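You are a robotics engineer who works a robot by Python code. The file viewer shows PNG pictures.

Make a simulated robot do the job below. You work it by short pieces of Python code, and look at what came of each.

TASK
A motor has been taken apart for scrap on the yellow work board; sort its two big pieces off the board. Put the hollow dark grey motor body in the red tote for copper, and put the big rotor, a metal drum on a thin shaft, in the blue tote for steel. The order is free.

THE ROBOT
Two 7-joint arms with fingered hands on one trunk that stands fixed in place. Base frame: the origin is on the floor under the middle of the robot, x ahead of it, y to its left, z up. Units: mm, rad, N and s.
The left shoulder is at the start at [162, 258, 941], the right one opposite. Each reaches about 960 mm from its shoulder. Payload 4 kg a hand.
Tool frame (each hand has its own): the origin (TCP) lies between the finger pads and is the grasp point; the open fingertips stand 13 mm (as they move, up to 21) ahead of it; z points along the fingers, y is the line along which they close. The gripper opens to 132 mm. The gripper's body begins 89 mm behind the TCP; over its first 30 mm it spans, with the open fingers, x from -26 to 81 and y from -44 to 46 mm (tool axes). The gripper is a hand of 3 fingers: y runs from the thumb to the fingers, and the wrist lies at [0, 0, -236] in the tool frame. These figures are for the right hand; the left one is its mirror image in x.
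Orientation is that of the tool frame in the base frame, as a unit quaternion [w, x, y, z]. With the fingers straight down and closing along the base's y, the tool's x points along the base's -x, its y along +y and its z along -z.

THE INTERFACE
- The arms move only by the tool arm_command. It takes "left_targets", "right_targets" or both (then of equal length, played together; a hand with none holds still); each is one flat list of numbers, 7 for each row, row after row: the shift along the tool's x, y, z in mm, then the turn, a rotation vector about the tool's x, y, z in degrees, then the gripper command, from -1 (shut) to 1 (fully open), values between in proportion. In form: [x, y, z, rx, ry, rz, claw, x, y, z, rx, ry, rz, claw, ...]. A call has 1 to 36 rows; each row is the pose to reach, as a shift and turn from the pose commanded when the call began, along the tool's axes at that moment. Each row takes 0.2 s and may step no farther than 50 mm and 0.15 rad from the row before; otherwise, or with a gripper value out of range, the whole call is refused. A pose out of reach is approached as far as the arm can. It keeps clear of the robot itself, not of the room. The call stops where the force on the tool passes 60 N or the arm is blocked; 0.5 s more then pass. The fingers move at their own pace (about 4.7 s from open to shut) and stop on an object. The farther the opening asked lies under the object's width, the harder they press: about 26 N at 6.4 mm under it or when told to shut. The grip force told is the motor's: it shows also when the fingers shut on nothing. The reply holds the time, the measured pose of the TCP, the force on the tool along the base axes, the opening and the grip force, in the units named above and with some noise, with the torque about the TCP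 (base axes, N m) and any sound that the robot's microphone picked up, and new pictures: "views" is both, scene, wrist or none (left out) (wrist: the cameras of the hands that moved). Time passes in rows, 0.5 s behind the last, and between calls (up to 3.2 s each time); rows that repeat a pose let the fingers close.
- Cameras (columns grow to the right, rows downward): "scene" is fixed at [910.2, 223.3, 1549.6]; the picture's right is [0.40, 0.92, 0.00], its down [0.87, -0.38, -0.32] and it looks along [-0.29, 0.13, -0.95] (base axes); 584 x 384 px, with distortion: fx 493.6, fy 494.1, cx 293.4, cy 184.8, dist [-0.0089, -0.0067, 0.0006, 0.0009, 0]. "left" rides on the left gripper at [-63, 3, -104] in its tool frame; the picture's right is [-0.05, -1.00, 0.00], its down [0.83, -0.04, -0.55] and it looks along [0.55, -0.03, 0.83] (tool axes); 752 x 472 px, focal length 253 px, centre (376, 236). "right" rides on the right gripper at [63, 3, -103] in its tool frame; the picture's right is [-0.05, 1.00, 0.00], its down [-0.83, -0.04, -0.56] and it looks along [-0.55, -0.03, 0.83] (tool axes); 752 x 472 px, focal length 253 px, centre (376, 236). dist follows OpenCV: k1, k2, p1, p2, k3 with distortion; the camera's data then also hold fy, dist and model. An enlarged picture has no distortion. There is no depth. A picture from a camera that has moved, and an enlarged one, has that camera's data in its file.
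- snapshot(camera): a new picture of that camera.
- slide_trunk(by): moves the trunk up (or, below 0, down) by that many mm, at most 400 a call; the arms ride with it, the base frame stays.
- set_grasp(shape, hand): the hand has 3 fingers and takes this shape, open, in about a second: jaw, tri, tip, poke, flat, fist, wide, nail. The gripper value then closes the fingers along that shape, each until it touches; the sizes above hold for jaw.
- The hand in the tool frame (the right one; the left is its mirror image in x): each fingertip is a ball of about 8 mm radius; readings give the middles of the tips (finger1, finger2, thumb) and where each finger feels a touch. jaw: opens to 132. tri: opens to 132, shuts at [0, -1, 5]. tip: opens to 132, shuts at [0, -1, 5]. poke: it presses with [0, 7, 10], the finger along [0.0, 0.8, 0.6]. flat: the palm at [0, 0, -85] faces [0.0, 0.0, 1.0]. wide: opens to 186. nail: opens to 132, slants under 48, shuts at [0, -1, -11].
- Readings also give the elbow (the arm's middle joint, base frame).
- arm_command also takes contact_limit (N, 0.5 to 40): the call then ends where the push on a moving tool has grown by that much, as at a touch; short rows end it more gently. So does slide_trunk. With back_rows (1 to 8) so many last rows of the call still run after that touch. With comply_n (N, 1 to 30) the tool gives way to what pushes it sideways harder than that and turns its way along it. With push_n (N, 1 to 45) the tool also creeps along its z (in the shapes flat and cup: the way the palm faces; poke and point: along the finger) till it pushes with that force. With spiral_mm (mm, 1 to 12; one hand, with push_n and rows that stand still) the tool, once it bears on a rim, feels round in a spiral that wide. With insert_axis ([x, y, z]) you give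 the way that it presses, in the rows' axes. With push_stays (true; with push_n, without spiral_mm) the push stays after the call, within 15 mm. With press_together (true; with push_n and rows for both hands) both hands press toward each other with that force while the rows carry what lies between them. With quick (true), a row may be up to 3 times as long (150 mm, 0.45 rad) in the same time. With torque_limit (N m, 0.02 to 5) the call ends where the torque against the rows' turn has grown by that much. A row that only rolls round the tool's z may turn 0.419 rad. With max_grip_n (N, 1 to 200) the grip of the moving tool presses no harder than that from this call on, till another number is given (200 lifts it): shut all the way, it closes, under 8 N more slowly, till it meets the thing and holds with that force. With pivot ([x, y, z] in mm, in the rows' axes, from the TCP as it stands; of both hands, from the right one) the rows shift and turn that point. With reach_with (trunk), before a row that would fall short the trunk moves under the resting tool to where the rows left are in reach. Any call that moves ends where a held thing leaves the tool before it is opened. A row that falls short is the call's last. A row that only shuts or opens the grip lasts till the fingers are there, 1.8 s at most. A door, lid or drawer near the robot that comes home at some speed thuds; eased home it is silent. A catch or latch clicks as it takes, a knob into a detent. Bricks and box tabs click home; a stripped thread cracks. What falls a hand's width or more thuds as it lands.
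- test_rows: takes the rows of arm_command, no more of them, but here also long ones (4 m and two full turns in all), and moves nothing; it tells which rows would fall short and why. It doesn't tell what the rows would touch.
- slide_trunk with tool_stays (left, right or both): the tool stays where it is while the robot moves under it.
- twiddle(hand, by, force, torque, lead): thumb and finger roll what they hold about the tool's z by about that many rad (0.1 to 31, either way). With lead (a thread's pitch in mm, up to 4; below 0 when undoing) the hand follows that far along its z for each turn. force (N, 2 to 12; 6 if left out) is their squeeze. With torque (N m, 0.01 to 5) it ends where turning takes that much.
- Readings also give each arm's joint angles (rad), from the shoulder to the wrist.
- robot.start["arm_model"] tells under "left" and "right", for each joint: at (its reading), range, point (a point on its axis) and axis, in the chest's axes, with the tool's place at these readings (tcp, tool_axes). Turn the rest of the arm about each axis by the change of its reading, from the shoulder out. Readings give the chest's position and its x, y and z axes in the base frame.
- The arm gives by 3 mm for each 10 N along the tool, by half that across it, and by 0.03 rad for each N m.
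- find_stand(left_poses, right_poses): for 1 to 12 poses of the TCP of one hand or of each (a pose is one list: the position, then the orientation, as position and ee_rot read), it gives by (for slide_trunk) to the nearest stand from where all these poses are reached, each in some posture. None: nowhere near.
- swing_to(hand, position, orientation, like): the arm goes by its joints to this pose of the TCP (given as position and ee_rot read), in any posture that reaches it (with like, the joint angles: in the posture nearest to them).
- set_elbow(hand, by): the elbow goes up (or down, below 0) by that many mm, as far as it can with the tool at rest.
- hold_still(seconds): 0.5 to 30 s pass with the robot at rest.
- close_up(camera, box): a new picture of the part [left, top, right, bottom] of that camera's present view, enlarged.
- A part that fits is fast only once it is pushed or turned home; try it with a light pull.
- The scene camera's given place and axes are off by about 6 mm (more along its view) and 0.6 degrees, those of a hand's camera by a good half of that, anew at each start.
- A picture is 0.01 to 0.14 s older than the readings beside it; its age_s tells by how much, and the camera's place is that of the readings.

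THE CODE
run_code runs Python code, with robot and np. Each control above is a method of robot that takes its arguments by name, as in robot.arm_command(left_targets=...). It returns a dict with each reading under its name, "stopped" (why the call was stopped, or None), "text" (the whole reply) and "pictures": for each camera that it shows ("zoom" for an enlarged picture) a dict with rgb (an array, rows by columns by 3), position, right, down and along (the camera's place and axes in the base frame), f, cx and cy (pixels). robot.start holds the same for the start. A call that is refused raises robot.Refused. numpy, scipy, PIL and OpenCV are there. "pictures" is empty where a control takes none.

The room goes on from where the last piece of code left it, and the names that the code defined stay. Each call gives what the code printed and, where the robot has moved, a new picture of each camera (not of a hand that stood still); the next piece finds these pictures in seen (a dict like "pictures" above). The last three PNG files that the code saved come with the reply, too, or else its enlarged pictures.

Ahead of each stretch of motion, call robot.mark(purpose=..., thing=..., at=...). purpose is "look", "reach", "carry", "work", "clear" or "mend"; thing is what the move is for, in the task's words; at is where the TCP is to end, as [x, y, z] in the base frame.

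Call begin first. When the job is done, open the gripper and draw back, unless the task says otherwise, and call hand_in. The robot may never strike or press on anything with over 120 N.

Request:
begin()

```text
The code runs in /workdir/runs/start0.
clock: 0.0
left_position: [411.5, 512.8, 600.7]
left_ee_rot: [-0.001, 0.001, 1.0, 0.0]
left_contact_force: [-1.0, 0.8, -0.1]
left_torque: [0.02, 0.01, 0.0]
left_width: 131.8
left_grasp_force: 0.0
left_shape: jaw
left_fingertips: [[-11.6, 74.8, 5.3], [12.3, 73.3, 4.6], [0.5, -75.3, 4.3]]
left_joint angles: [-0.314, 0.846, 0.705, 2.416, 1.079, -1.775, 1.855]
left_elbow: [28.7, 527.4, 779.2]
right_position: [691.9, -392.9, 674.1]
right_ee_rot: [-0.001, 0.0, 1.0, 0.0]
right_contact_force: [0.3, 0.7, -0.5]
right_torque: [0.01, -0.01, 0.01]
right_width: 132.1
right_grasp_force: 0.0
right_shape: jaw
right_fingertips: [[11.7, 74.6, 4.8], [-11.6, 74.6, 4.9], [-0.2, -74.9, 4.1]]
right_joint angles: [1.415, 1.005, -0.838, 1.796, 1.281, -1.798, -0.937]
right_elbow: [335.6, -530.1, 837.9]
trunk travel left (down, up): [-23.0, 438.0]
chest position: [132.0, -0.3, 958.9]
chest axes: [[0.8816, 0.0001, -0.4719], [-0.0002, 1.0, -0.0002], [0.4719, 0.0003, 0.8816]]
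at 0 s; pictures: scene, right, left
```

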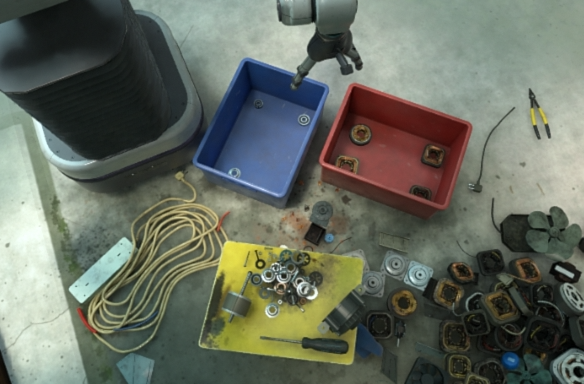

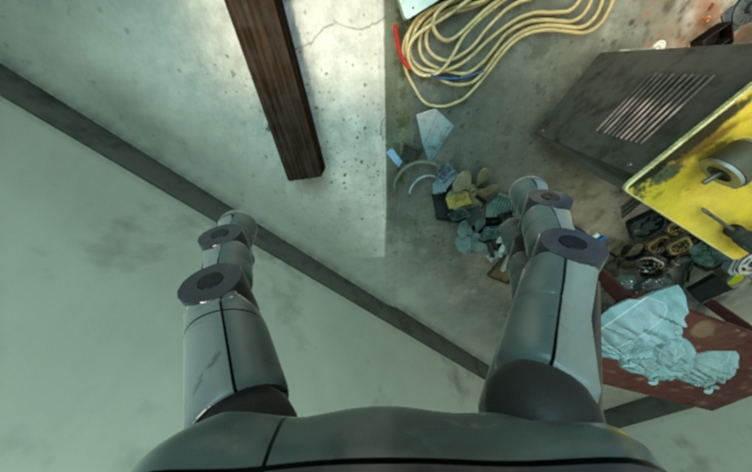

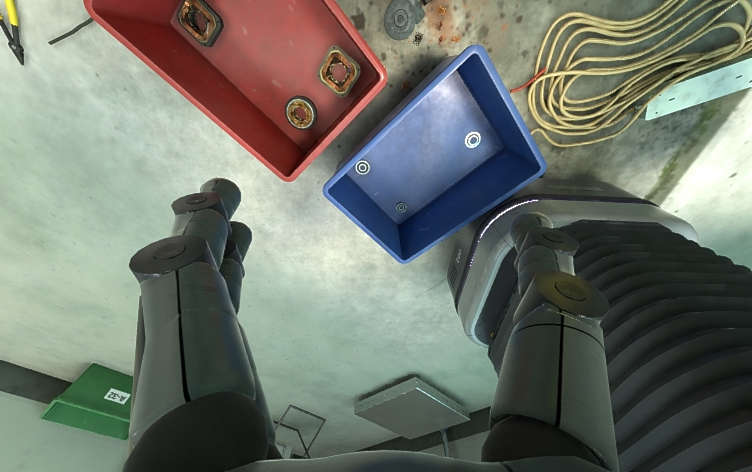

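```python
import json
from PIL import Image
S=robot.start
for k,v in S.items():
    if k not in('pictures','text'): print(k,v)
for k,p in S['pictures'].items():
    print(k,{a:b for a,b in p.items() if a!='rgb'})
z1=robot.close_up(camera='scene',box=[190,230,390,370])
print(z1['text'])
Z1=z1['pictures']['zoom']
print({a:b for a,b in Z1.items() if a!='rgb'},Z1['rgb'].shape)
z2=robot.close_up(camera='scene',box=[180,40,490,240])
Z2=z2['pictures']['zoom']
z3=robot.close_up(camera='right',box=[530,40,752,300])
Z3=z3['pictures']['zoom']
```

```text
stopped None
clock 0.0
left_position [411.5, 512.8, 600.7]
left_ee_rot [-0.001, 0.001, 1.0, 0.0]
left_contact_force [-1.0, 0.8, -0.1]
left_torque [0.02, 0.01, 0.0]
left_width 131.8
left_grasp_force 0.0
left_shape jaw
left_fingertips [[-11.6, 74.8, 5.3], [12.3, 73.3, 4.6], [0.5, -75.3, 4.3]]
left_joint angles [-0.314, 0.846, 0.705, 2.416, 1.079, -1.775, 1.855]
left_elbow [28.7, 527.4, 779.2]
right_position [691.9, -392.9, 674.1]
right_ee_rot [-0.001, 0.0, 1.0, 0.0]
right_contact_force [0.3, 0.7, -0.5]
right_torque [0.01, -0.01, 0.01]
right_width 132.1
right_grasp_force 0.0
right_shape jaw
right_fingertips [[11.7, 74.6, 4.8], [-11.6, 74.6, 4.9], [-0.2, -74.9, 4.1]]
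right_joint angles [1.415, 1.005, -0.838, 1.796, 1.281, -1.798, -0.937]
right_elbow [335.6, -530.1, 837.9]
trunk travel left (down, up) [-23.0, 438.0]
chest position [132.0, -0.3, 958.9]
chest axes [[0.8816, 0.0001, -0.4719], [-0.0002, 1.0, -0.0002], [0.4719, 0.0003, 0.8816]]
arm_model {'left': {'at': [-0.31451, 0.84666, 0.70546, 2.41501, 1.07792, -1.77465, 1.85476], 'range': [[-1.15192, 2.96706], [-0.40143, 2.56563], [-2.56563, 2.56563], [0.03491, 2.51327], [-2.86234, 2.86234], [-2.00713, 2.00713], [-3.00197, 3.00197]], 'point': [[34.6, 184.4, -0.8], [34.6, 257.9, -0.8], [14.1, 334.3, -65.1], [-6.3, 525.9, -207.8], [97.1, 519.0, -141.1], [298.1, 512.1, 25.9], [324.3, 512.1, -22.5]], 'axis': [[0.0001, -1.0, -0.0002], [0.9526, 0.0002, -0.3042], [0.2016, -0.7491, 0.631], [0.4443, -0.5042, -0.7405], [-0.7306, 0.2744, -0.6252], [-0.2465, -0.9599, -0.1333], [-0.4757, 0.0, 0.8796]], 'slides': [False, False, False, False, False, False, False], 'tcp': [410.5, 512.1, -182.0], 'tool_axes': [[-0.8796, 0.0001, -0.4757], [0.0001, 1.0, 0.0], [0.4757, 0.0, -0.8796]]}, 'right': {'at': [1.41581, 1.00548, -0.83758, 1.79682, 1.28072, -1.79856, -0.93654], 'range': [[-1.15192, 2.96706], [-0.40143, 2.56563], [-2.56563, 2.56563], [0.03491, 2.51327], [-2.86234, 2.86234], [-2.00713, 2.00713], [-3.00197, 3.00197]], 'point': [[34.7, -184.9, -0.9], [34.7, -258.4, -0.9], [88.7, -344.4, -9.1], [237.3, -532.6, -10.2], [328.1, -487.0, 59.6], [509.7, -393.4, 222.7], [535.9, -393.4, 174.3]], 'axis': [[0.0001, -1.0, -0.0002], [-0.149, 0.0002, -0.9888], [0.5298, -0.8444, -0.08], [-0.4482, -0.3588, 0.8188], [0.5831, 0.577, 0.5719], [0.5211, -0.8057, 0.2816], [0.4756, 0.0001, -0.8797]], 'slides': [False, False, False, False, False, False, False], 'tcp': [622.1, -393.4, 14.8], 'tool_axes': [[-0.8797, 0.0004,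 -0.4756], [0.0003, 1.0, 0.0003], [0.4756, 0.0001, -0.8797]]}}
scene {'position': array([ 910.2,  223.3, 1549.6]), 'right': array([0.3993, 0.9168, 0.    ]), 'down': array([ 0.8698, -0.3788, -0.3161]), 'along': array([-0.2898,  0.1262, -0.9487]), 'f': 493.6, 'cx': 293.4, 'cy': 184.8, 'fy': 494.1, 'dist': array([-0.0089, -0.0067,  0.0006,  0.0009,  0.    ]), 'model': 'radial', 'age_s': 0.026}
right {'position': array([ 630. , -389.1,  777.2]), 'right': array([5.170e-02, 9.986e-01, 1.000e-04]), 'down': array([ 0.8319, -0.0432,  0.5532]), 'along': array([ 0.5525, -0.0286, -0.8331]), 'f': 253.0, 'cx': 376.0, 'cy': 236.0, 'age_s': 0.046}
left {'position': array([473.4, 515.8, 704.2]), 'right': array([ 5.110e-02, -9.987e-01, -4.000e-04]), 'down': array([-0.8301, -0.0426,  0.5559]), 'along': array([-0.5552, -0.0281, -0.8312]), 'f': 253.0, 'cx': 376.0, 'cy': 236.0, 'age_s': 0.035}
2.75 times; it has an f, cx and cy of its own
{'position': array([ 910.2,  223.3, 1549.6]), 'right': array([0.3993, 0.9168, 0.    ]), 'down': array([ 0.8698, -0.3788, -0.3161]), 'along': array([-0.2898,  0.1262, -0.9487]), 'f': 1356.6, 'cx': 301.7, 'cy': -124.3, 'age_s': 0.026} (385, 584, 3)
at 0 s; pictures: 002_zoom.png, 003_zoom.png, 004_zoom.png
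```

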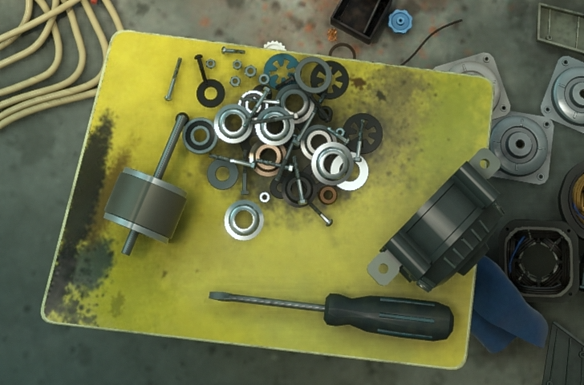

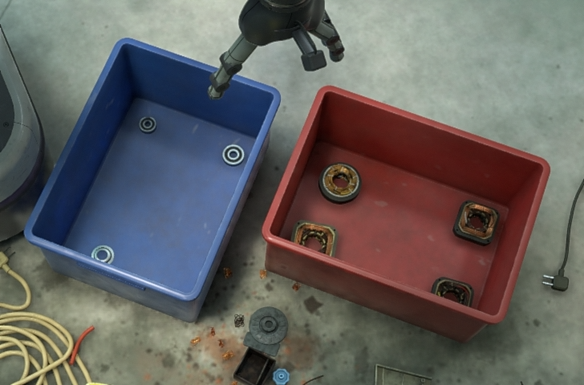

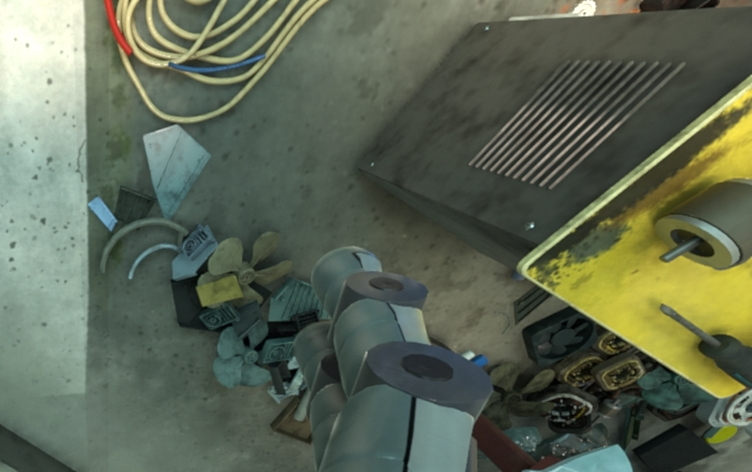

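```python
z4=robot.close_up(camera='scene',box=[300,280,390,345]);Z4=z4['pictures']['zoom']
z5=robot.close_up(camera='scene',box=[195,265,290,330]);Z5=z5['pictures']['zoom']
z6=robot.close_up(camera='right',box=[610,110,752,270]);Z6=z6['pictures']['zoom']
for Z in (Z2,Z3,Z4,Z5,Z6): print({a:b for a,b in Z.items() if a!='rgb'},Z['rgb'].shape)
```

```text
{'position': array([ 910.2,  223.3, 1549.6]), 'right': array([0.3993, 0.9168, 0.    ]), 'down': array([ 0.8698, -0.3788, -0.3161]), 'along': array([-0.2898,  0.1262, -0.9487]), 'f': 928.1, 'cx': 213.6, 'cy': 277.0, 'age_s': 0.026} (385, 584, 3)
{'position': array([ 630. , -389.1,  777.2]), 'right': array([5.170e-02, 9.986e-01, 1.000e-04]), 'down': array([ 0.8319, -0.0432,  0.5532]), 'along': array([ 0.5525, -0.0286, -0.8331]), 'f': 459.3, 'cx': 69.4, 'cy': 355.8, 'age_s': 0.046} (472, 752, 3)
{'position': array([ 910.2,  223.3, 1549.6]), 'right': array([0.3993, 0.9168, 0.    ]), 'down': array([ 0.8698, -0.3788, -0.3161]), 'along': array([-0.2898,  0.1262, -0.9487]), 'f': 2922.8, 'cx': -13.7, 'cy': -563.2, 'age_s': 0.026} (385, 584, 3)
{'position': array([ 910.2,  223.3, 1549.6]), 'right': array([0.3993, 0.9168, 0.    ]), 'down': array([ 0.8698, -0.3788, -0.3161]), 'along': array([-0.2898,  0.1262, -0.9487]), 'f': 2922.8, 'cx': 593.7, 'cy': -474.7, 'age_s': 0.026} (385, 584, 3)
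{'position': array([ 630. , -389.1,  777.2]), 'right': array([5.170e-02, 9.986e-01, 1.000e-04]), 'down': array([ 0.8319, -0.0432,  0.5532]), 'along': array([ 0.5525, -0.0286, -0.8331]), 'f': 746.3, 'cx': -357.2, 'cy': 371.7, 'age_s': 0.046} (472, 752, 3)
at 0 s; pictures: 005_zoom.png, 006_zoom.png, 007_zoom.png
```

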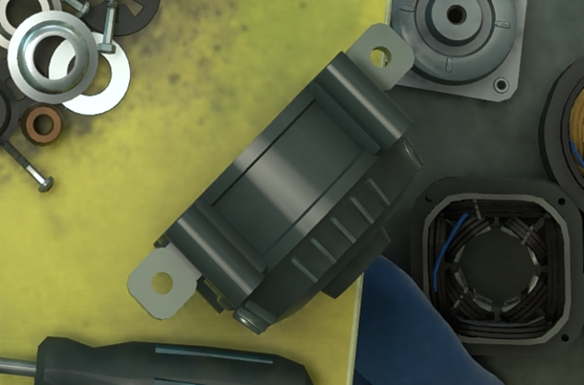

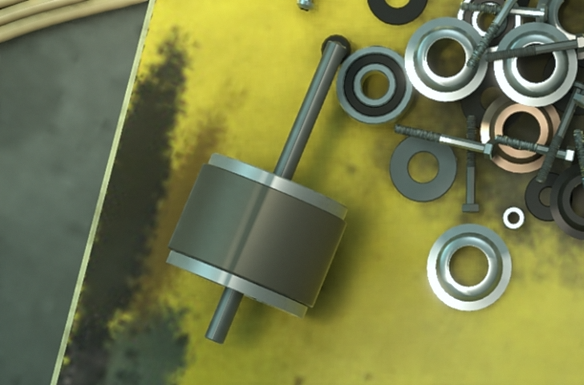

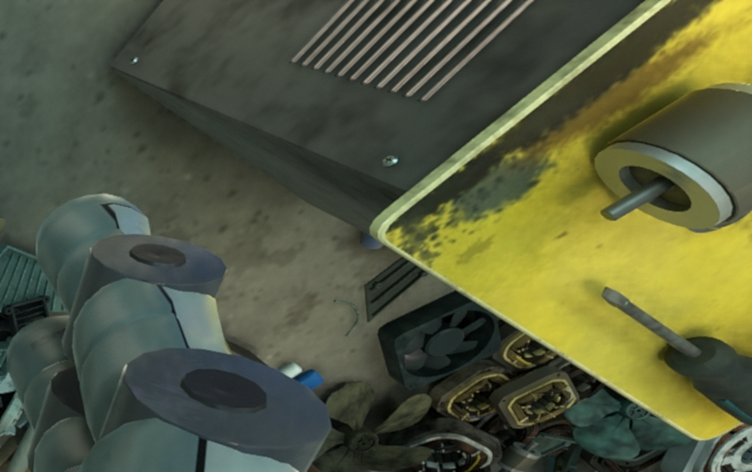

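```python
import cv2
def ray(P,u,v):
    if 'dist' in P:
        K=np.array([[P['f'],0,P['cx']],[0,P['fy'],P['cy']],[0,0,1]])
        x,y=cv2.undistortPoints(np.array([[[u,v]]],float),K,P['dist'])[0,0]
    else:
        x,y=(u-P['cx'])/P['f'],(v-P['cy'])/P['f']
    d=x*P['right']+y*P['down']+P['along']
    return np.array(P['position'],float),d/np.linalg.norm(d)
def tri(*obs):
    A=np.zeros((3,3));b=np.zeros(3);rs=[ray(*o) for o in obs]
    for o,d in rs:
        M=np.eye(3)-np.outer(d,d);A+=M;b+=M@o
    p=np.linalg.solve(A,b)
    return p.round(1),[round(float(np.linalg.norm(np.cross(p-o,d))),1) for o,d in rs]
def onz(P,u,v,z):
    o,d=ray(P,u,v);return (o+d*(z-o[2])/d[2]).round(1)
def proj(P,p):
    q=np.array(p,float)-P['position']
    return np.array([P['cx']+P['f']*(q@P['right'])/(q@P['along']),P['cy']+P['f']*(q@P['down'])/(q@P['along'])]).T
SC,RC,LC=[S['pictures'][k] for k in('scene','right','left')]
print('board corner',tri((Z1,44,319),(Z6,376,234)))
print('shaft end',tri((Z5,214,339),(Z6,607,214)))
print('screwdriver tip',tri((Z1,209,296),(Z6,605,292)))
print('blue corners')
for a,b in [((126,40),(404,263)),((279,91),(324,191)),((194,298),(477,45)),((25,236),(547,169))]:
    print(tri((Z2,*a),(LC,*b)))
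print('red corners')
for a,b in [((325,87),(289,181)),((263,237),(387,76))]:
    print(tri((Z2,*a),(LC,*b)))
print('things')
for a,b in [((148,124),(401,208)),((232,154),(362,167)),((103,255),(472,140)),((340,181),(300,112)),((477,220),(198,18))]:
    print(tri((Z2,*a),(LC,*b)))
```

```text
board corner (array([822.2,  29.4, 371.2]), [3.5, 3.5])
shaft end (array([802.6, 113.5, 402.4]), [2.7, 2.7])
screwdriver tip (array([859.3, 162.7, 388.2]), [2.1, 2.1])
blue corners
(array([ 78.5, 429. , 230.9]), [3.1, 3.1])
(array([304.7, 591.9, 324.3]), [2.0, 2.0])
(array([513.5, 359.5, 199.5]), [4.1, 4.1])
(array([319.3, 160.7, 201.5]), [0.4, 0.4])
red corners
(array([253.8, 705.7, 169.4]), [7.3, 7.3])
(array([463.2, 499. , 190.2]), [3.2, 3.2])
things
(array([145.7, 428.4,  64.9]), [0.4, 0.4])
(array([258.4, 541.6,  63.9]), [1.2, 1.2])
(array([332.3, 264.7,  33.1]), [1.1, 1.1])
(array([377.6, 693.2,  52.2]), [4.4, 4.4])
(array([536.2, 887.7,  29.9]), [5.2, 5.2])
at 0 s; pictures: none, as the robot has not moved
```

```python
for z in (180,200,220):
    print(z)
    B=[onz(Z2,*a,z) for a in [(123,37),(283,90),(195,302),(22,237)]]
    R=[onz(Z2,*a,z) for a in [(323,84),(553,161),(499,326),(260,237)]]
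    for Q in (B,R):
        print(np.array(Q)[:,:2].tolist(),np.mean(Q,0).round(),[round(np.linalg.norm(Q[i]-Q[(i+1)%4])) for i in range(4)])
for z in (375,):
    Q=[onz(Z1,*a,z) for a in [(113,29),(497,76),(466,371),(38,322)]]
    print(Q,[round(np.linalg.norm(Q[i]-Q[(i+1)%4])) for i in range(4)])
Z7=robot.close_up(camera='left',box=[70,0,400,200])['pictures']['zoom']
Z8=robot.close_up(camera='left',box=[300,30,570,280])['pictures']['zoom']
Z9=robot.close_up(camera='scene',box=[310,70,490,230])['pictures']['zoom']
```

```text
180
[[35.5, 436.0], [236.7, 642.8], [517.6, 363.0], [310.1, 154.8]] [275. 399. 180.] [289, 396, 294, 393]
[[253.1, 708.9], [529.8, 989.8], [738.4, 773.9], [460.1, 499.2]] [495. 743. 180.] [394, 300, 391, 295]
200
[[48.2, 432.9], [246.5, 636.7], [523.4, 360.9], [318.8, 155.8]] [284. 397. 200.] [284, 391, 290, 387]
[[262.7, 701.8], [535.4, 978.6], [740.9, 765.9], [466.6, 495.2]] [501. 735. 200.] [389, 296, 385, 290]
220
[[61.0, 429.8], [256.4, 630.6], [529.1, 358.9], [327.6, 156.8]] [294. 394. 220.] [280, 385, 285, 382]
[[272.3, 694.7], [541.0, 967.4], [743.4, 757.9], [473.2, 491.1]] [507. 728. 220.] [383, 291, 380, 286]
[array([615.4, 170.6, 375. ]), array([787.6, 462. , 375. ]), array([994.2, 332.5, 375. ]), array([819.5,  26.2, 375. ])] [338, 244, 353, 250]
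at 0 s; pictures: 008_zoom.png, 009_zoom.png, 010_zoom.png
```

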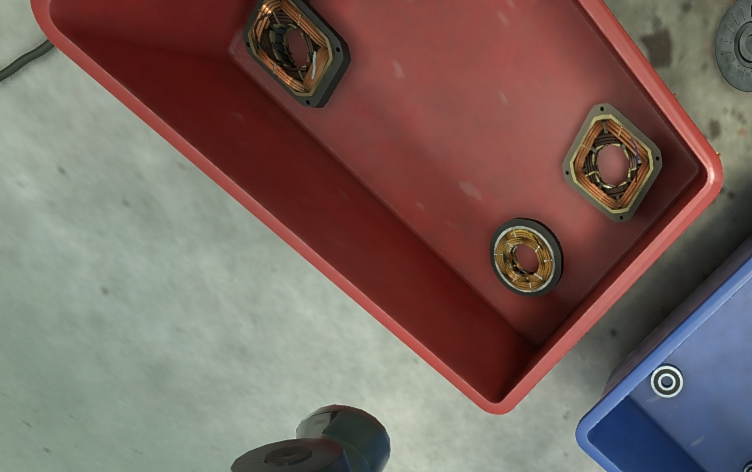

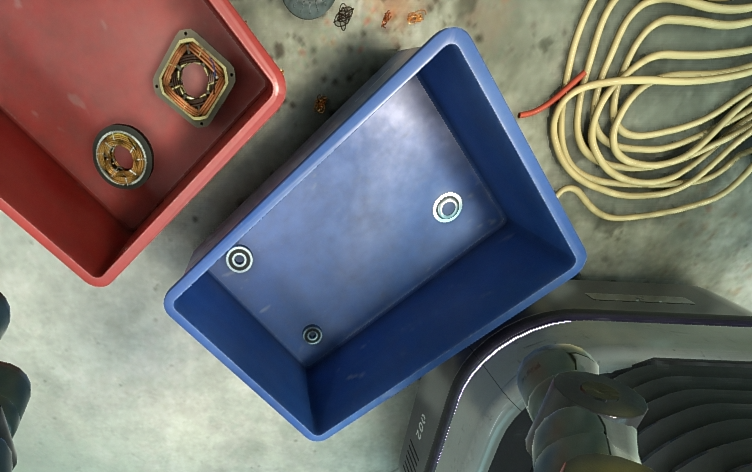

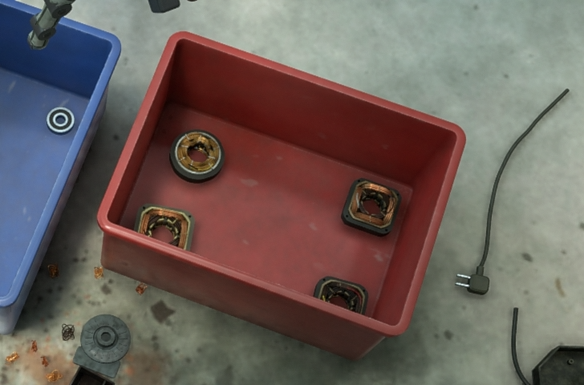

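```python
from scipy.spatial.transform import Rotation as Rot, Slerp
def q2R(q): return Rot.from_quat([q[1],q[2],q[3],q[0]])
def R2q(R):
    x,y,z,w=R.as_quat();return [float(w),float(x),float(y),float(z)]
R0=Rot.from_matrix(np.diag([-1.,1,-1]))
def ori(yaw,tilt=0,taz=0):
    # yaw about vertical from R0; fingers then tilted by tilt toward azimuth taz
    a=np.radians(taz);ax=np.array([np.sin(a),-np.cos(a),0])
    return Rot.from_rotvec(ax*np.radians(tilt))*Rot.from_euler('z',yaw,degrees=True)*R0
print(ori(0,20,0).as_matrix()[:,2])
for z in (200,):
    print([onz(Z8,*a,z) for a in [(316,445),(160,303),(455,22),(590,262)]])
    print([onz(Z7,*a,z) for a in [(499,420),(728,178),(25,20)]])
print('red things',[onz(Z9,*a,35) for a in [(198,153),(165,228),(372,203),(342,297)]])
print('red things L',[onz(Z7,*a,35) for a in [(524,258),(613,162),(293,45)]])
print('blue things',[onz(Z2,*a,12) for a in [(148,124),(232,154),(103,255)]],[onz(Z8,*a,12) for a in [(313,335),(239,259),(447,207)]])
print('blue floor',[onz(Z8,*a,5) for a in [(308,368),(506,223)]])
print('rotor',[onz(Z5,*a,405) for a in [(214,339),(257,235),(337,42)]])
print('body',[onz(Z4,*a,425) for a in [(161,283),(380,57),(250,145),(360,265)]])
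def fs(p,R):
    r=robot.find_stand(left_poses=[list(map(float,p))+R2q(R)]);return r['text']
print(fs([770,145,405],ori(-46)))
print(fs([290,390,40],ori(-46)))
for t in (0,10,20,30): print(t,fs([875,385,420],ori(19,t,15)))
for z in (60,80,100,120,140,160,180):
    print(z,fs([490,725,z],ori(45,30,55)))
```

```text
[ 0.34202014  0.         -0.93969262]
[array([ 47.4, 423.3, 200. ]), array([247.5, 623.2, 200. ]), array([514.6, 358.1, 200. ]), array([319. , 156.8, 200. ])]
[array([258.2, 688.8, 200. ]), array([458.7, 492.4, 200. ]), array([523. , 961.2, 200. ])]
red things [array([372. , 704.9,  35. ]), array([454.5, 614.6,  35. ]), array([534.9, 891. ,  35. ]), array([638. , 789.1,  35. ])]
red things L [array([371.5, 693.8,  35. ]), array([461.3, 597.5,  35. ]), array([534.1, 878.9,  35. ])]
blue things [array([118.9, 435.7,  12. ]), array([236.8, 553.2,  12. ]), array([325.4, 265.7,  12. ])] [array([120.1, 419.4,  12. ]), array([239.4, 541.9,  12. ]), array([327.7, 254.8,  12. ])]
blue floor [array([ 53.2, 420.2,   5. ]), array([308.9, 162.2,   5. ])]
rotor [array([800.3, 114.7, 405. ]), array([771.1, 143.6, 405. ]), array([715.2, 199. , 405. ])]
body [array([894.9, 300.4, 425. ]), array([853.2, 410.8, 425. ]), array([863. , 351.8, 425. ]), array([918.6, 370.7, 425. ])]
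by: 0.0
by: None
0 by: None
10 by: None
20 by: None
30 by: 0.0
60 by: None
80 by: None
100 by: None
120 by: None
140 by: None
160 by: None
180 by: None
at 0 s; pictures: scene
```

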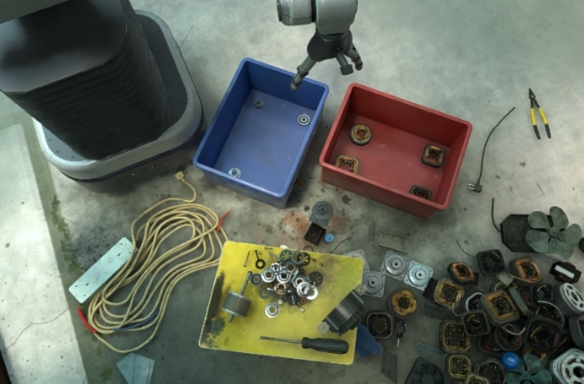

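```python
from scipy.optimize import least_squares
AM=S['arm_model']
def fk(q,hand='left',st=S,pts=False):
    m=AM[hand];R=np.eye(3);t=np.zeros(3);P=[]
    for i in range(7):
        p=np.array(m['point'][i]);a=np.array(m['axis'][i]);a=a/np.linalg.norm(a)
        P.append(R@p+t)
        Ri=Rot.from_rotvec(a*(q[i]-m['at'][i])).as_matrix()
        t=R@(p-Ri@p)+t;R=R@Ri
    C=np.array(st['chest axes']).T;c=np.array(st['chest position'])
    tcp=C@(R@np.array(m['tcp'])+t)+c;Rt=C@R@np.array(m['tool_axes']).T
    if pts: return tcp,Rt,np.array([C@p+c for p in P])
    return tcp,Rt
q0=np.array(S['left_joint angles'])
a,b,P=fk(q0,pts=True);print(a.round(1),b.round(3),P.round(1))
for q4 in (0.035,0.1,0.2,0.3,0.4,0.5,0.6):
    q=q0.copy();q[3]=q4;_,_,P=fk(q,pts=True);print(q4,np.linalg.norm(P[5]-P[1]).round(1))
CUR={'p':np.array(S['left_position']),'R':q2R(S['left_ee_rot'])}
def rows_of(poses,cur=None):
    cur=cur or CUR;out=[]
    for p,R,g in poses:
        out+=list(cur['R'].inv().apply(np.array(p,float)-cur['p']))+list((cur['R'].inv()*R).as_rotvec(degrees=True))+[g]
    return [float(x) for x in out]
def test(poses): 
    r=robot.test_rows(left_targets=rows_of(poses));return r['text']
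print(test([([290,390,z],ori(-46),1) for z in (400,300,200,150,120,100,80,60,40)]))
print(test([([480,720,z],ori(45,30,55),1) for z in (400,300,250,220,200,180,150,120,100)]))
print(test([([875,385,z],ori(19,20,15),1) for z in (550,500,480,460,440,420,400)]))
```

```text
[407.8 511.1 604.6] [[-1.     0.     0.004]
 [ 0.     1.    -0.002]
 [-0.004 -0.002 -1.   ]] [[162.1 184.1 941.8]
 [162.1 257.6 941.8]
 [113.6 333.9 894.7]
 [ 28.2 525.4 778.4]
 [150.9 518.5 788.5]
 [406.8 511.5 840.9]
 [407.1 511.4 785.9]]
0.035 716.8
0.1 719.8
0.2 723.0
0.3 724.4
0.4 724.0
0.5 721.8
0.6 717.8
every row is in reach
left fingertips at the last pose, as now bent (base frame): [[352.0, 432.0, 36.0], [335.0, 449.0, 36.0], [237.0, 337.0, 37.0]]
left hand would fall short: row 7, 8, 9 (row 7: the arm is stretched; short by 16.0 mm and 0.0 rad; no clear posture reaches the last pose from here; with reach_with the robot looks for a place from which the rows are in reach)
left fingertips at the last pose, as now bent (base frame): [[435.0, 780.0, 109.0], [420.0, 765.0, 98.0], [535.0, 670.0, 92.0]]
every row is in reach
left fingertips at the last pose, as now bent (base frame): [[863.0, 460.0, 400.0], [842.0, 452.0, 392.0], [900.0, 315.0, 400.0]]
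at 0 s; pictures: scene
```

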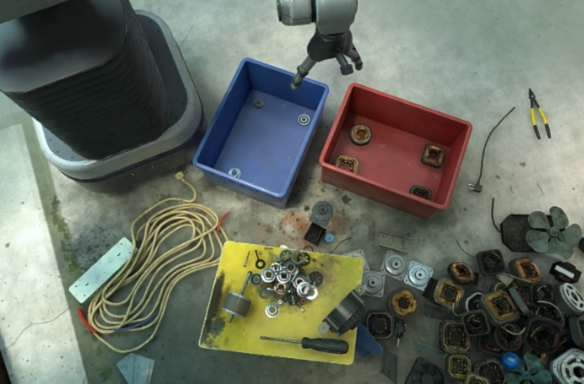

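```python
from scipy.interpolate import CubicSpline, PchipInterpolator
CUR['g']=1.0
def gval(w): return float(np.clip(w/66-1,-1,1))
def path(pts,R1=None,g1=None,vmax=40,wmax=0.12,rwin=(0,1),nmin=3,cur=None):
    cur=cur or CUR
    P=np.array([cur['p']]+[np.array(p,float) for p in pts])
    R1=cur['R'] if R1 is None else R1; g1=cur['g'] if g1 is None else g1
    # Bezier through control points, walked by arc length with eased ends
    from math import comb
    u=np.linspace(0,1,600);n=len(P)-1
    C=sum(comb(n,i)*(u**i*(1-u)**(n-i))[:,None]*P[i] for i in range(n+1))
    s=np.r_[0,np.cumsum(np.linalg.norm(np.diff(C,axis=0),axis=1))];L=s[-1]
    sl=Slerp([0,1],Rot.concatenate([cur['R'],R1]))
    for N in range(nmin,37):
        t=(np.arange(N)+.5)/N;v=np.minimum(1,np.minimum(t,1-t)/0.25);v=np.sin(v*np.pi/2)
        f=np.cumsum(v)/v.sum()
        ps=np.array([np.interp(f*L,s,C[:,k]) for k in range(3)]).T
        fr=np.clip((f-rwin[0])/(rwin[1]-rwin[0]),0,1)
        Rs=sl(fr);ang=(cur['R'].inv()*R1).magnitude()
        if np.max(np.diff(np.r_[0,f]))*L<=vmax and np.max(np.diff(np.r_[0,fr]))*ang<=wmax: break
    return [(ps[i],Rs[i],cur['g']+(g1-cur['g'])*min(1,(i+1)/max(1,N*0.8))) for i in range(N)]
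def go(poses,**kw):
    global LAST
    r=robot.arm_command(left_targets=rows_of(poses),**kw);LAST=r
    if r['stopped']: CUR.update(p=np.array(r['left_position']),R=q2R(r['left_ee_rot']),g=poses[-1][2])
    else: CUR.update(p=np.array(poses[-1][0],float),R=poses[-1][1],g=poses[-1][2])
    print('\n'.join(l for l in r['text'].split('\n') if not l.startswith('right_')))
    return r
ps=path([[600,320,610],[771,144,570],[771,144,500]],ori(-45),gval(84),rwin=(0,.9))
print(len(ps),test(ps))
robot.mark(purpose='reach',thing='big rotor',at=[771,144,500])
r=go(ps)
```

```text
17 every row is in reach
left fingertips at the last pose, as now bent (base frame): [[832.0, 188.0, 497.0], [815.0, 205.0, 497.0], [718.0, 91.0, 498.0]]
clock: 5.0
left_position: [772.2, 145.2, 501.8]
left_ee_rot: [-0.001, 0.38, 0.925, 0.001]
left_contact_force: [-0.4, 0.2, 0.2]
left_torque: [0.03, -0.02, 0.03]
left_width: 81.8
left_grasp_force: 0.0
left_shape: jaw
left_fingertips: [[-11.9, 48.7, 5.5], [11.8, 48.6, 5.1], [0.3, -51.6, 4.5]]
left_joint angles: [1.377, 0.297, -1.011, 1.25, 0.853, -1.62, 1.536]
left_elbow: [432.1, 332.2, 743.4]
left joints allow a turn about the tool's z of: [4.712, -2.094]
trunk travel left (down, up): [-23.0, 438.0]
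chest position: [134.4, -1.1, 957.6]
chest axes: [[0.8804, 0.0005, -0.4743], [0.0, 1.0, 0.0011], [0.4743, -0.001, 0.8804]]
at 5 s; pictures: scene, left
```

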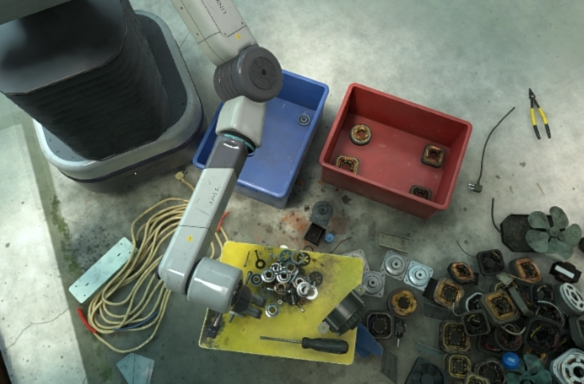

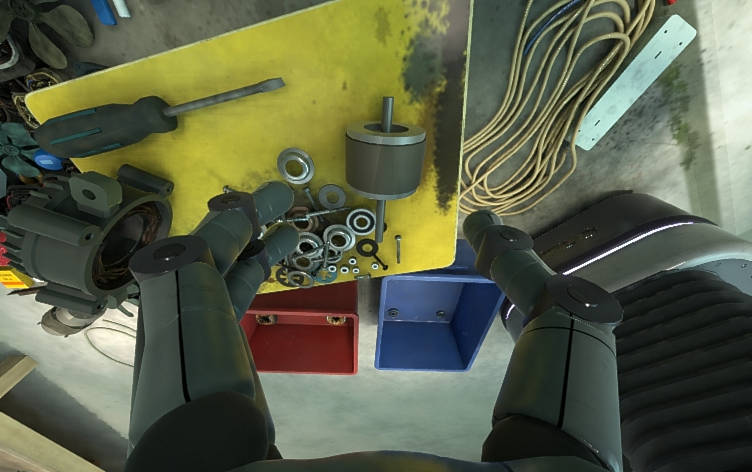

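```python
L1=seen['left']
A1=robot.close_up(camera='left',box=[0,150,200,330])['pictures']['zoom']
A2=robot.close_up(camera='left',box=[260,80,480,280])['pictures']['zoom']
A3=robot.close_up(camera='left',box=[230,250,520,390])['pictures']['zoom']
for Z in (A1,A2,A3): print({a:b for a,b in Z.items() if a!='rgb'},Z['rgb'].shape)
```

```text
{'position': array([818.1, 100.2, 604.7]), 'right': array([-6.640e-01, -7.477e-01, -7.000e-04]), 'down': array([-0.6219,  0.5518,  0.5556]), 'along': array([-0.415 ,  0.3693, -0.8315]), 'f': 663.4, 'cx': 986.0, 'cy': 225.5, 'age_s': 0.022} (472, 752, 3)
{'position': array([818.1, 100.2, 604.7]), 'right': array([-6.640e-01, -7.477e-01, -7.000e-04]), 'down': array([-0.6219,  0.5518,  0.5556]), 'along': array([-0.415 ,  0.3693, -0.8315]), 'f': 597.1, 'cx': 390.2, 'cy': 368.2, 'age_s': 0.022} (472, 752, 3)
{'position': array([818.1, 100.2, 604.7]), 'right': array([-6.640e-01, -7.477e-01, -7.000e-04]), 'down': array([-0.6219,  0.5518,  0.5556]), 'along': array([-0.415 ,  0.3693, -0.8315]), 'f': 656.0, 'cx': 378.6, 'cy': 18.2, 'age_s': 0.022} (472, 752, 3)
at 5 s; pictures: 032_zoom.png, 033_zoom.png, 034_zoom.png
```

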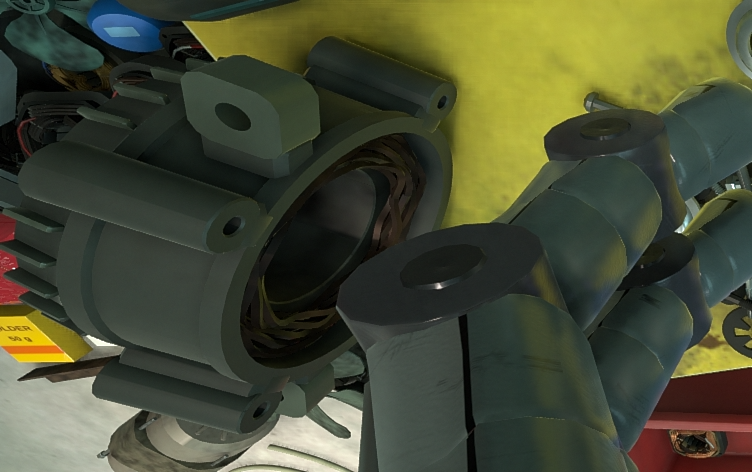

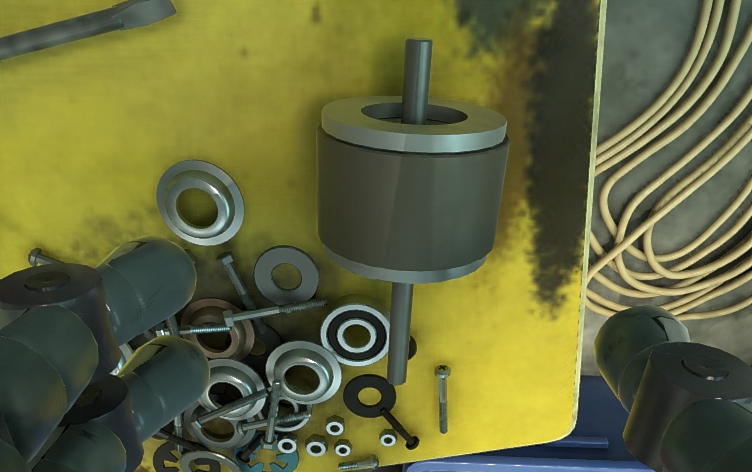

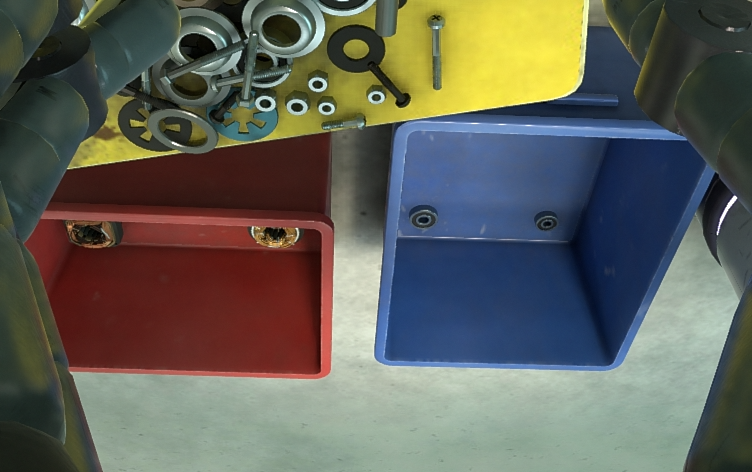

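```python
print('near shaft end',tri((Z5,214,339),(Z6,607,214),(A2,419,41)),tri((Z6,607,214),(A2,419,41)),tri((Z5,214,339),(A2,419,41)))
print('far shaft end',tri((Z5,337,44),(A2,397,381)))
print('screwdriver tip',tri((Z1,209,296),(Z6,605,292),(L1,284,82)),tri((Z6,605,292),(L1,284,82)))
print('washer',tri((Z5,423,168),(A2,286,276)))
print('blk washer',tri((Z1,210,93),(A2,369,396)))
print('cap',tri((Z5,469,267),(A2,200,203)))
print('ear hole',tri((Z4,161,283),(A1,232,116)))
print('boss top near',tri((Z4,186,218),(A1,232,226)))
print('boss top far',tri((Z4,330,68),(A1,261,411)))
print('blue rim',tri((Z2,123,37),(Z8,316,445),(A3,621,371)),tri((Z2,283,90),(Z8,160,303),(A3,374,366)),tri((Z2,195,302),(Z8,455,22),(A3,396,121)))
print('red rim',tri((Z2,323,84),(Z7,499,420),(A3,330,379)),tri((Z2,260,237),(Z7,728,178),(A3,334,220)))
print('blue things',tri((Z2,148,124),(Z8,313,335),(A3,546,220)),tri((Z2,232,154),(Z8,239,259),(A3,423,217)))
print('red things',tri((Z9,198,153),(Z7,524,258),(A3,276,236)),tri((Z9,372,203),(Z7,293,45),(A3,92,235)))
for z in (400,405,410):
    print(z,[onz(A2,*a,z) for a in [(419,41),(397,381),(316,128),(510,134),(320,245),(493,250)]])
```

```text
near shaft end (array([801.2, 109.8, 404.5]), [4.9, 2.8, 4.5]) (array([801. , 105. , 408.4]), [1.4, 1.4]) (array([792.8, 107.6, 330.5]), [0.4, 0.4])
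far shaft end (array([711.6, 196.2, 398. ]), [3.9, 3.9])
screwdriver tip (array([858. , 160.2, 388.1]), [3.4, 2.8, 3.9]) (array([856.6, 154.9, 393.4]), [1.6, 1.6])
washer (array([766.1, 210.5, 361.4]), [1.9, 1.9])
blk washer (array([697.5, 225.7, 367.9]), [3.3, 3.3])
cap (array([810.5, 212.9, 360.6]), [0.2, 0.2])
ear hole (array([895.6, 299.1, 442.3]), [0.5, 0.5])
boss top near (array([878.3, 315.9, 457.8]), [0.2, 0.2])
boss top far (array([849.3, 386.7, 460.1]), [2.0, 2.0])
blue rim (array([ 30.3, 422.2, 179.8]), [14.7, 2.6, 12.4]) (array([235.4, 633.2, 179.1]), [9.7, 5.8, 5.7]) (array([515.9, 355.1, 178.9]), [8.1, 3.4, 5.3])
red rim (array([244.8, 702.1, 173. ]), [10.4, 4.0, 8.6]) (array([455.2, 493. , 172.1]), [8.1, 3.3, 7.8])
blue things (array([115.7, 423.8,   6. ]), [12.6, 5.4, 7.7]) (array([233.6, 545.8,   4.1]), [8.9, 4.7, 6.1])
red things (array([367.9, 697.1,  33.1]), [9.0, 4.2, 8.9]) (array([530.7, 886.7,  28. ]), [7.5, 5.5, 8.0])
400 [array([799. , 105.8, 400. ]), array([709.2, 193.3, 400. ]), array([802.1, 146.8, 400. ]), array([758.8, 100.8, 400. ]), array([773. , 174.5, 400. ]), array([729.8, 128.8, 400. ])]
405 [array([799.4, 105.6, 405. ]), array([711.9, 191. , 405. ]), array([802.5, 145.7, 405. ]), array([760.2, 100.7, 405. ]), array([774.1, 172.7, 405. ]), array([731.9, 128.1, 405. ])]
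410 [array([799.9, 105.5, 410. ]), array([714.6, 188.7, 410. ]), array([802.9, 144.5, 410. ]), array([761.7, 100.7, 410. ]), array([775.2, 170.9, 410. ]), array([734.1, 127.4, 410. ])]
at 5 s; pictures: none, as the robot has not moved
```

```python
def camname(P):
    if abs(P['position'][2]-1549.6)<1: return 0
    if P['position'][1]<-300: return 2
    return 1
def corr(P,x):
    c=x[camname(P)*6:camname(P)*6+6]
    M=np.array([P['right'],P['down'],P['along']]).T
    Q=dict(P);Q['position']=P['position']+M@c[:3]
    M2=M@Rot.from_rotvec(np.radians(c[3:])).as_matrix()
    Q['right'],Q['down'],Q['along']=M2.T
    return Q
OBS={
'shaftN':[(Z5,214,339),(Z6,607,214),(A2,419,41)],
'shaftF':[(Z5,337,44),(A2,397,381)],
'sdtip':[(Z1,209,296),(Z6,605,292),(L1,284,82)],
'washer':[(Z5,423,168),(A2,286,276)],
'bwasher':[(Z1,210,93),(A2,369,396)],
'cap':[(Z5,469,267),(A2,200,203)],
'bearing':[(Z5,374,85),(A2,356,335)],
'corner':[(Z1,44,319),(Z6,376,234)],
'ear':[(Z4,161,283),(A1,232,116)],
'b1':[(Z2,123,37),(Z8,316,445),(A3,621,371)],
'b2':[(Z2,283,90),(Z8,160,303),(A3,374,366)],
'b3':[(Z2,195,302),(Z8,455,22),(A3,396,121)],
'b4':[(Z2,22,237),(Z8,590,262)],
'r1':[(Z2,323,84),(Z7,499,420),(A3,330,379)],
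'r2':[(Z2,260,237),(Z7,728,178),(A3,334,220)],
'bt1':[(Z2,148,124),(Z8,313,335),(A3,546,220)],
'bt2':[(Z2,232,154),(Z8,239,259),(A3,423,217)],
'bt3':[(Z2,103,255),(Z8,447,207)],
'rt1':[(Z9,198,153),(Z7,524,258),(A3,276,236)],
'rt2':[(Z9,372,203),(Z7,293,45),(A3,92,235)],
}
def ba(OBS):
    ks=list(OBS);p0=np.array([tri(*OBS[k])[0] for k in ks])
    sig=np.array([4,4,7,.4,.4,.4]+[2.2,2.2,3,.23,.23,.23]*2)
    def res(x):
        out=list(x[:18]/sig);pts=x[18:].reshape(-1,3)
        for k,p in zip(ks,pts):
            for P,u,v in OBS[k]:
                s=P['f']/(493.6 if camname(P)==0 else 253)*0.6
                if k[0] in 'br' and len(k)==2: s*=2
                out+=list((proj(corr(P,x),p)-[u,v])/s)
        return np.array(out)
    o=least_squares(res,np.r_[np.zeros(18),p0.ravel()],loss='soft_l1',x_scale='jac')
    return o.x[:18],dict(zip(ks,o.x[18:].reshape(-1,3))),o
X,PT,o=ba(OBS)
print(X.reshape(3,6).round(2),np.sqrt(np.mean(o.fun**2)))
for k in PT: print(k,PT[k].round(1))
A2c=corr(A2,X);Z5c=corr(Z5,X)
zc=(PT['shaftN'][2]+PT['shaftF'][2])/2
for z in (zc,):
    Q=np.array([onz(A2c,*a,z) for a in [(316,128),(510,134),(320,245),(493,250)]]);print(Q,Q.mean(0),np.linalg.norm(Q[0]-Q[1]))
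    Q=np.array([onz(Z5c,*a,z) for a in [(165,260),(305,317),(209,155),(350,211)]]);print(Q,Q.mean(0),np.linalg.norm(Q[0]-Q[1]))
```

```text
[[-1.1   0.12 -2.78 -0.04 -0.29 -0.17]
 [-1.67  0.17  0.53 -0.25 -0.29  0.2 ]
 [ 0.4  -1.18 -1.15  0.1   0.07 -0.07]] 0.4081831774442589
shaftN [800.1 108.1 406.5]
shaftF [715.5 191.8 410.2]
sdtip [856.1 158.  392. ]
washer [769.4 204.5 380.5]
bwasher [701.9 220.9 380.7]
cap [811.8 206.6 380.1]
bearing [733.  199.1 388.3]
corner [819.9  24.5 375.7]
ear [894.6 293.1 448.9]
b1 [ 28.5 423.9 181.6]
b2 [238.2 631.  185.8]
b3 [513.3 354.8 177.8]
b4 [307.4 145.2 178.3]
r1 [248.1 699.2 181.1]
r2 [454.5 493.2 174. ]
bt1 [113.4 424.8   7. ]
bt2 [233.9 546.    8.6]
bt3 [320.9 256.1   5.2]
rt1 [369.7 694.8  41.1]
rt2 [532.1 879.8  38.6]
[[803.5 147.4 408.4]
 [761.7 103.5 408.4]
 [775.6 174.2 408.4]
 [734.  130.5 408.4]] [768.7 138.9 408.4] 60.61724177162795
[[765.8 101.6 408.4]
 [806.4 142.9 408.4]
 [735.6 131.1 408.4]
 [776.7 173.1 408.4]] [771.125 137.175 408.4  ] 57.914160617244576
at 5 s; pictures: none, as the robot has not moved
```

```python
tgt=[769.5,138.5,405]
ps=path([[769.5,138.5,470],tgt],ori(-44.7),vmax=22)
ps+= [(ps[-1][0],ps[-1][1],-1.0)]
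robot.mark(purpose='reach',thing='big rotor',at=tgt)
r=go(ps)
```

```text
clock: 9.2
left_position: [770.4, 139.7, 407.5]
left_ee_rot: [-0.001, 0.38, 0.925, 0.0]
left_contact_force: [-1.4, 0.6, -0.7]
left_torque: [-0.01, 0.04, -0.01]
left_width: 51.6
left_grasp_force: 25.6
left_shape: jaw
left_fingertips: [[-12.5, 35.2, 5.0], [12.3, 34.9, 4.9], [0.1, -32.6, 4.2]]
left_touch: [[-10.7, 29.9, 3.9], [10.7, 30.2, 4.2], [-0.1, -28.5, 3.0]]
left_joint angles: [1.335, 0.204, -1.091, 1.0, 0.824, -1.408, 1.473]
left_elbow: [426.6, 301.1, 728.6]
left joints allow a turn about the tool's z of: [4.538, -1.92]
trunk travel left (down, up): [-23.0, 438.0]
chest position: [134.6, -1.2, 958.0]
chest axes: [[0.8805, 0.0005, -0.4741], [0.0, 1.0, 0.0011], [0.4741, -0.001, 0.8805]]
at 9 s; pictures: scene, left
```

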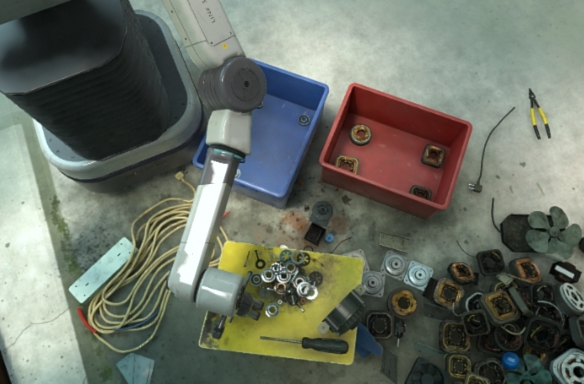

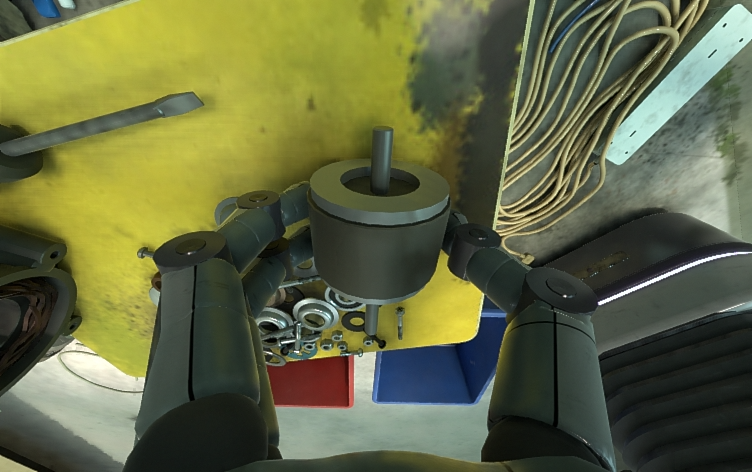

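```python
L2=seen['left']
B1=robot.close_up(camera='left',box=[0,210,180,410])['pictures']['zoom']
ps=path([[769.5,138.5,540],[769.5,138.5,560],[420,300,600],[285,385,480],[285,385,300],[285,385,110]],vmax=42)
print(len(ps));print(np.array([p[0] for p in ps]).round().tolist())
t=test(ps+[([285,385,z],ps[-1][1],-1) for z in (70,40,30,24)] if len(ps)<=32 else ps);print(t)
if t.startswith('every'):
    robot.mark(purpose='carry',thing='big rotor',at=[285,385,31])
    r=go(ps)
```

```text
27
[[769.0, 139.0, 410.0], [769.0, 139.0, 424.0], [768.0, 139.0, 447.0], [762.0, 142.0, 476.0], [744.0, 151.0, 504.0], [713.0, 165.0, 524.0], [677.0, 183.0, 534.0], [640.0, 201.0, 539.0], [603.0, 219.0, 539.0], [566.0, 237.0, 535.0], [530.0, 255.0, 528.0], [494.0, 273.0, 518.0], [460.0, 291.0, 504.0], [427.0, 308.0, 487.0], [396.0, 324.0, 465.0], [368.0, 339.0, 439.0], [343.0, 352.0, 408.0], [323.0, 363.0, 374.0], [308.0, 372.0, 336.0], [298.0, 378.0, 297.0], [291.0, 381.0, 256.0], [287.0, 384.0, 217.0], [286.0, 385.0, 182.0], [285.0, 385.0, 152.0], [285.0, 385.0, 129.0], [285.0, 385.0, 115.0], [285.0, 385.0, 110.0]]
every row is in reach
left fingertips at the last pose, as now bent (base frame): [[319.0, 401.0, 20.0], [301.0, 418.0, 20.0], [262.0, 361.0, 21.0]]
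clock: 15.8
left_position: [285.5, 384.8, 110.1]
left_ee_rot: [-0.001, 0.38, 0.925, 0.0]
left_contact_force: [-0.3, 0.2, -7.5]
left_torque: [0.02, 0.0, 0.01]
left_width: 51.6
left_grasp_force: 26.0
left_shape: jaw
left_fingertips: [[-12.5, 35.2, 5.0], [12.3, 34.9, 4.9], [0.1, -32.6, 4.2]]
left_touch: [[-12.0, 29.9, 4.5], [11.3, 30.7, 3.7], [0.0, -28.1, 3.1]]
left_joint angles: [0.3, 0.794, -1.098, 1.318, 0.297, -0.539, 1.777]
left_elbow: [132.4, 482.7, 684.1]
left joints allow a turn about the tool's z of: [6.283, -2.443]
trunk travel left (down, up): [-23.0, 438.0]
chest position: [131.6, 0.4, 958.7]
chest axes: [[0.8819, -0.0001, -0.4715], [0.0, 1.0, -0.0003], [0.4715, 0.0003, 0.8819]]
at 16 s; pictures: scene, left, 037_zoom.png
```

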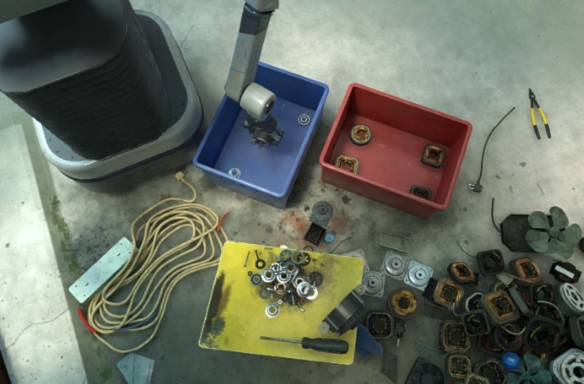

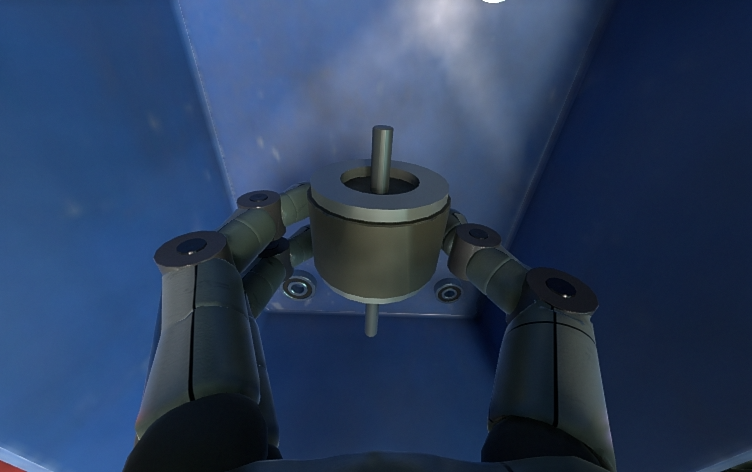

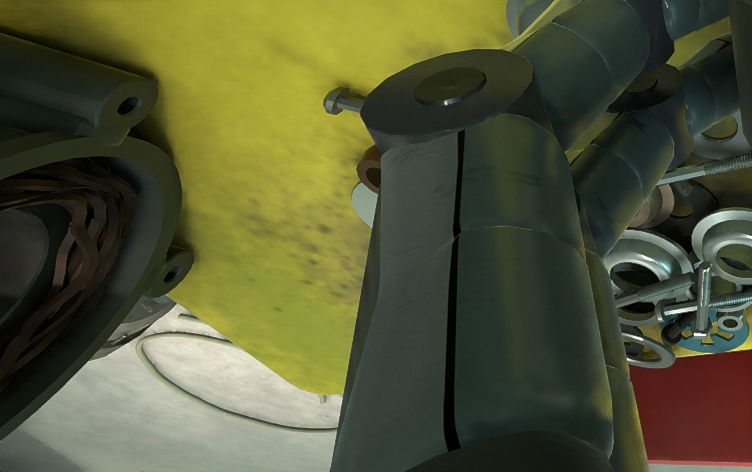

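```python
robot.mark(purpose='carry',thing='big rotor',at=[285,385,31])
ps=[([285,385,z],CUR['R'],-1.0) for z in (100,88,76,64,54,46,41,37,34,31,28,25,22)]
r=go(ps,contact_limit=5)
```

```text
clock: 20.2
left_position: [285.8, 383.9, 31.8]
left_ee_rot: [-0.001, 0.38, 0.925, 0.0]
left_contact_force: [1.0, -0.6, -6.6]
left_torque: [0.02, 0.07, -0.01]
left_width: 51.6
left_grasp_force: 25.8
left_shape: jaw
left_fingertips: [[-12.5, 35.2, 5.0], [12.2, 34.6, 4.4], [0.1, -32.6, 4.2]]
left_touch: [[-10.4, 29.6, 3.4], [10.9, 28.8, 3.5], [-0.5, -27.6, 3.2]]
left_joint angles: [0.435, 0.51, -1.166, 0.801, 0.44, -0.339, 1.59]
left_elbow: [159.1, 399.0, 632.4]
left joints allow a turn about the tool's z of: [6.283, -3.316]
trunk travel left (down, up): [-24.0, 438.0]
chest position: [131.7, 0.1, 958.6]
chest axes: [[0.8818, 0.0, -0.4716], [0.0, 1.0, 0.0], [0.4716, 0.0, 0.8818]]
stopped in row 13 (left hand): the force on the tool changed by as much as was asked; the commanded pose now lies on the row's line, as far along as the tool got
at 20 s; pictures: scene, left
```

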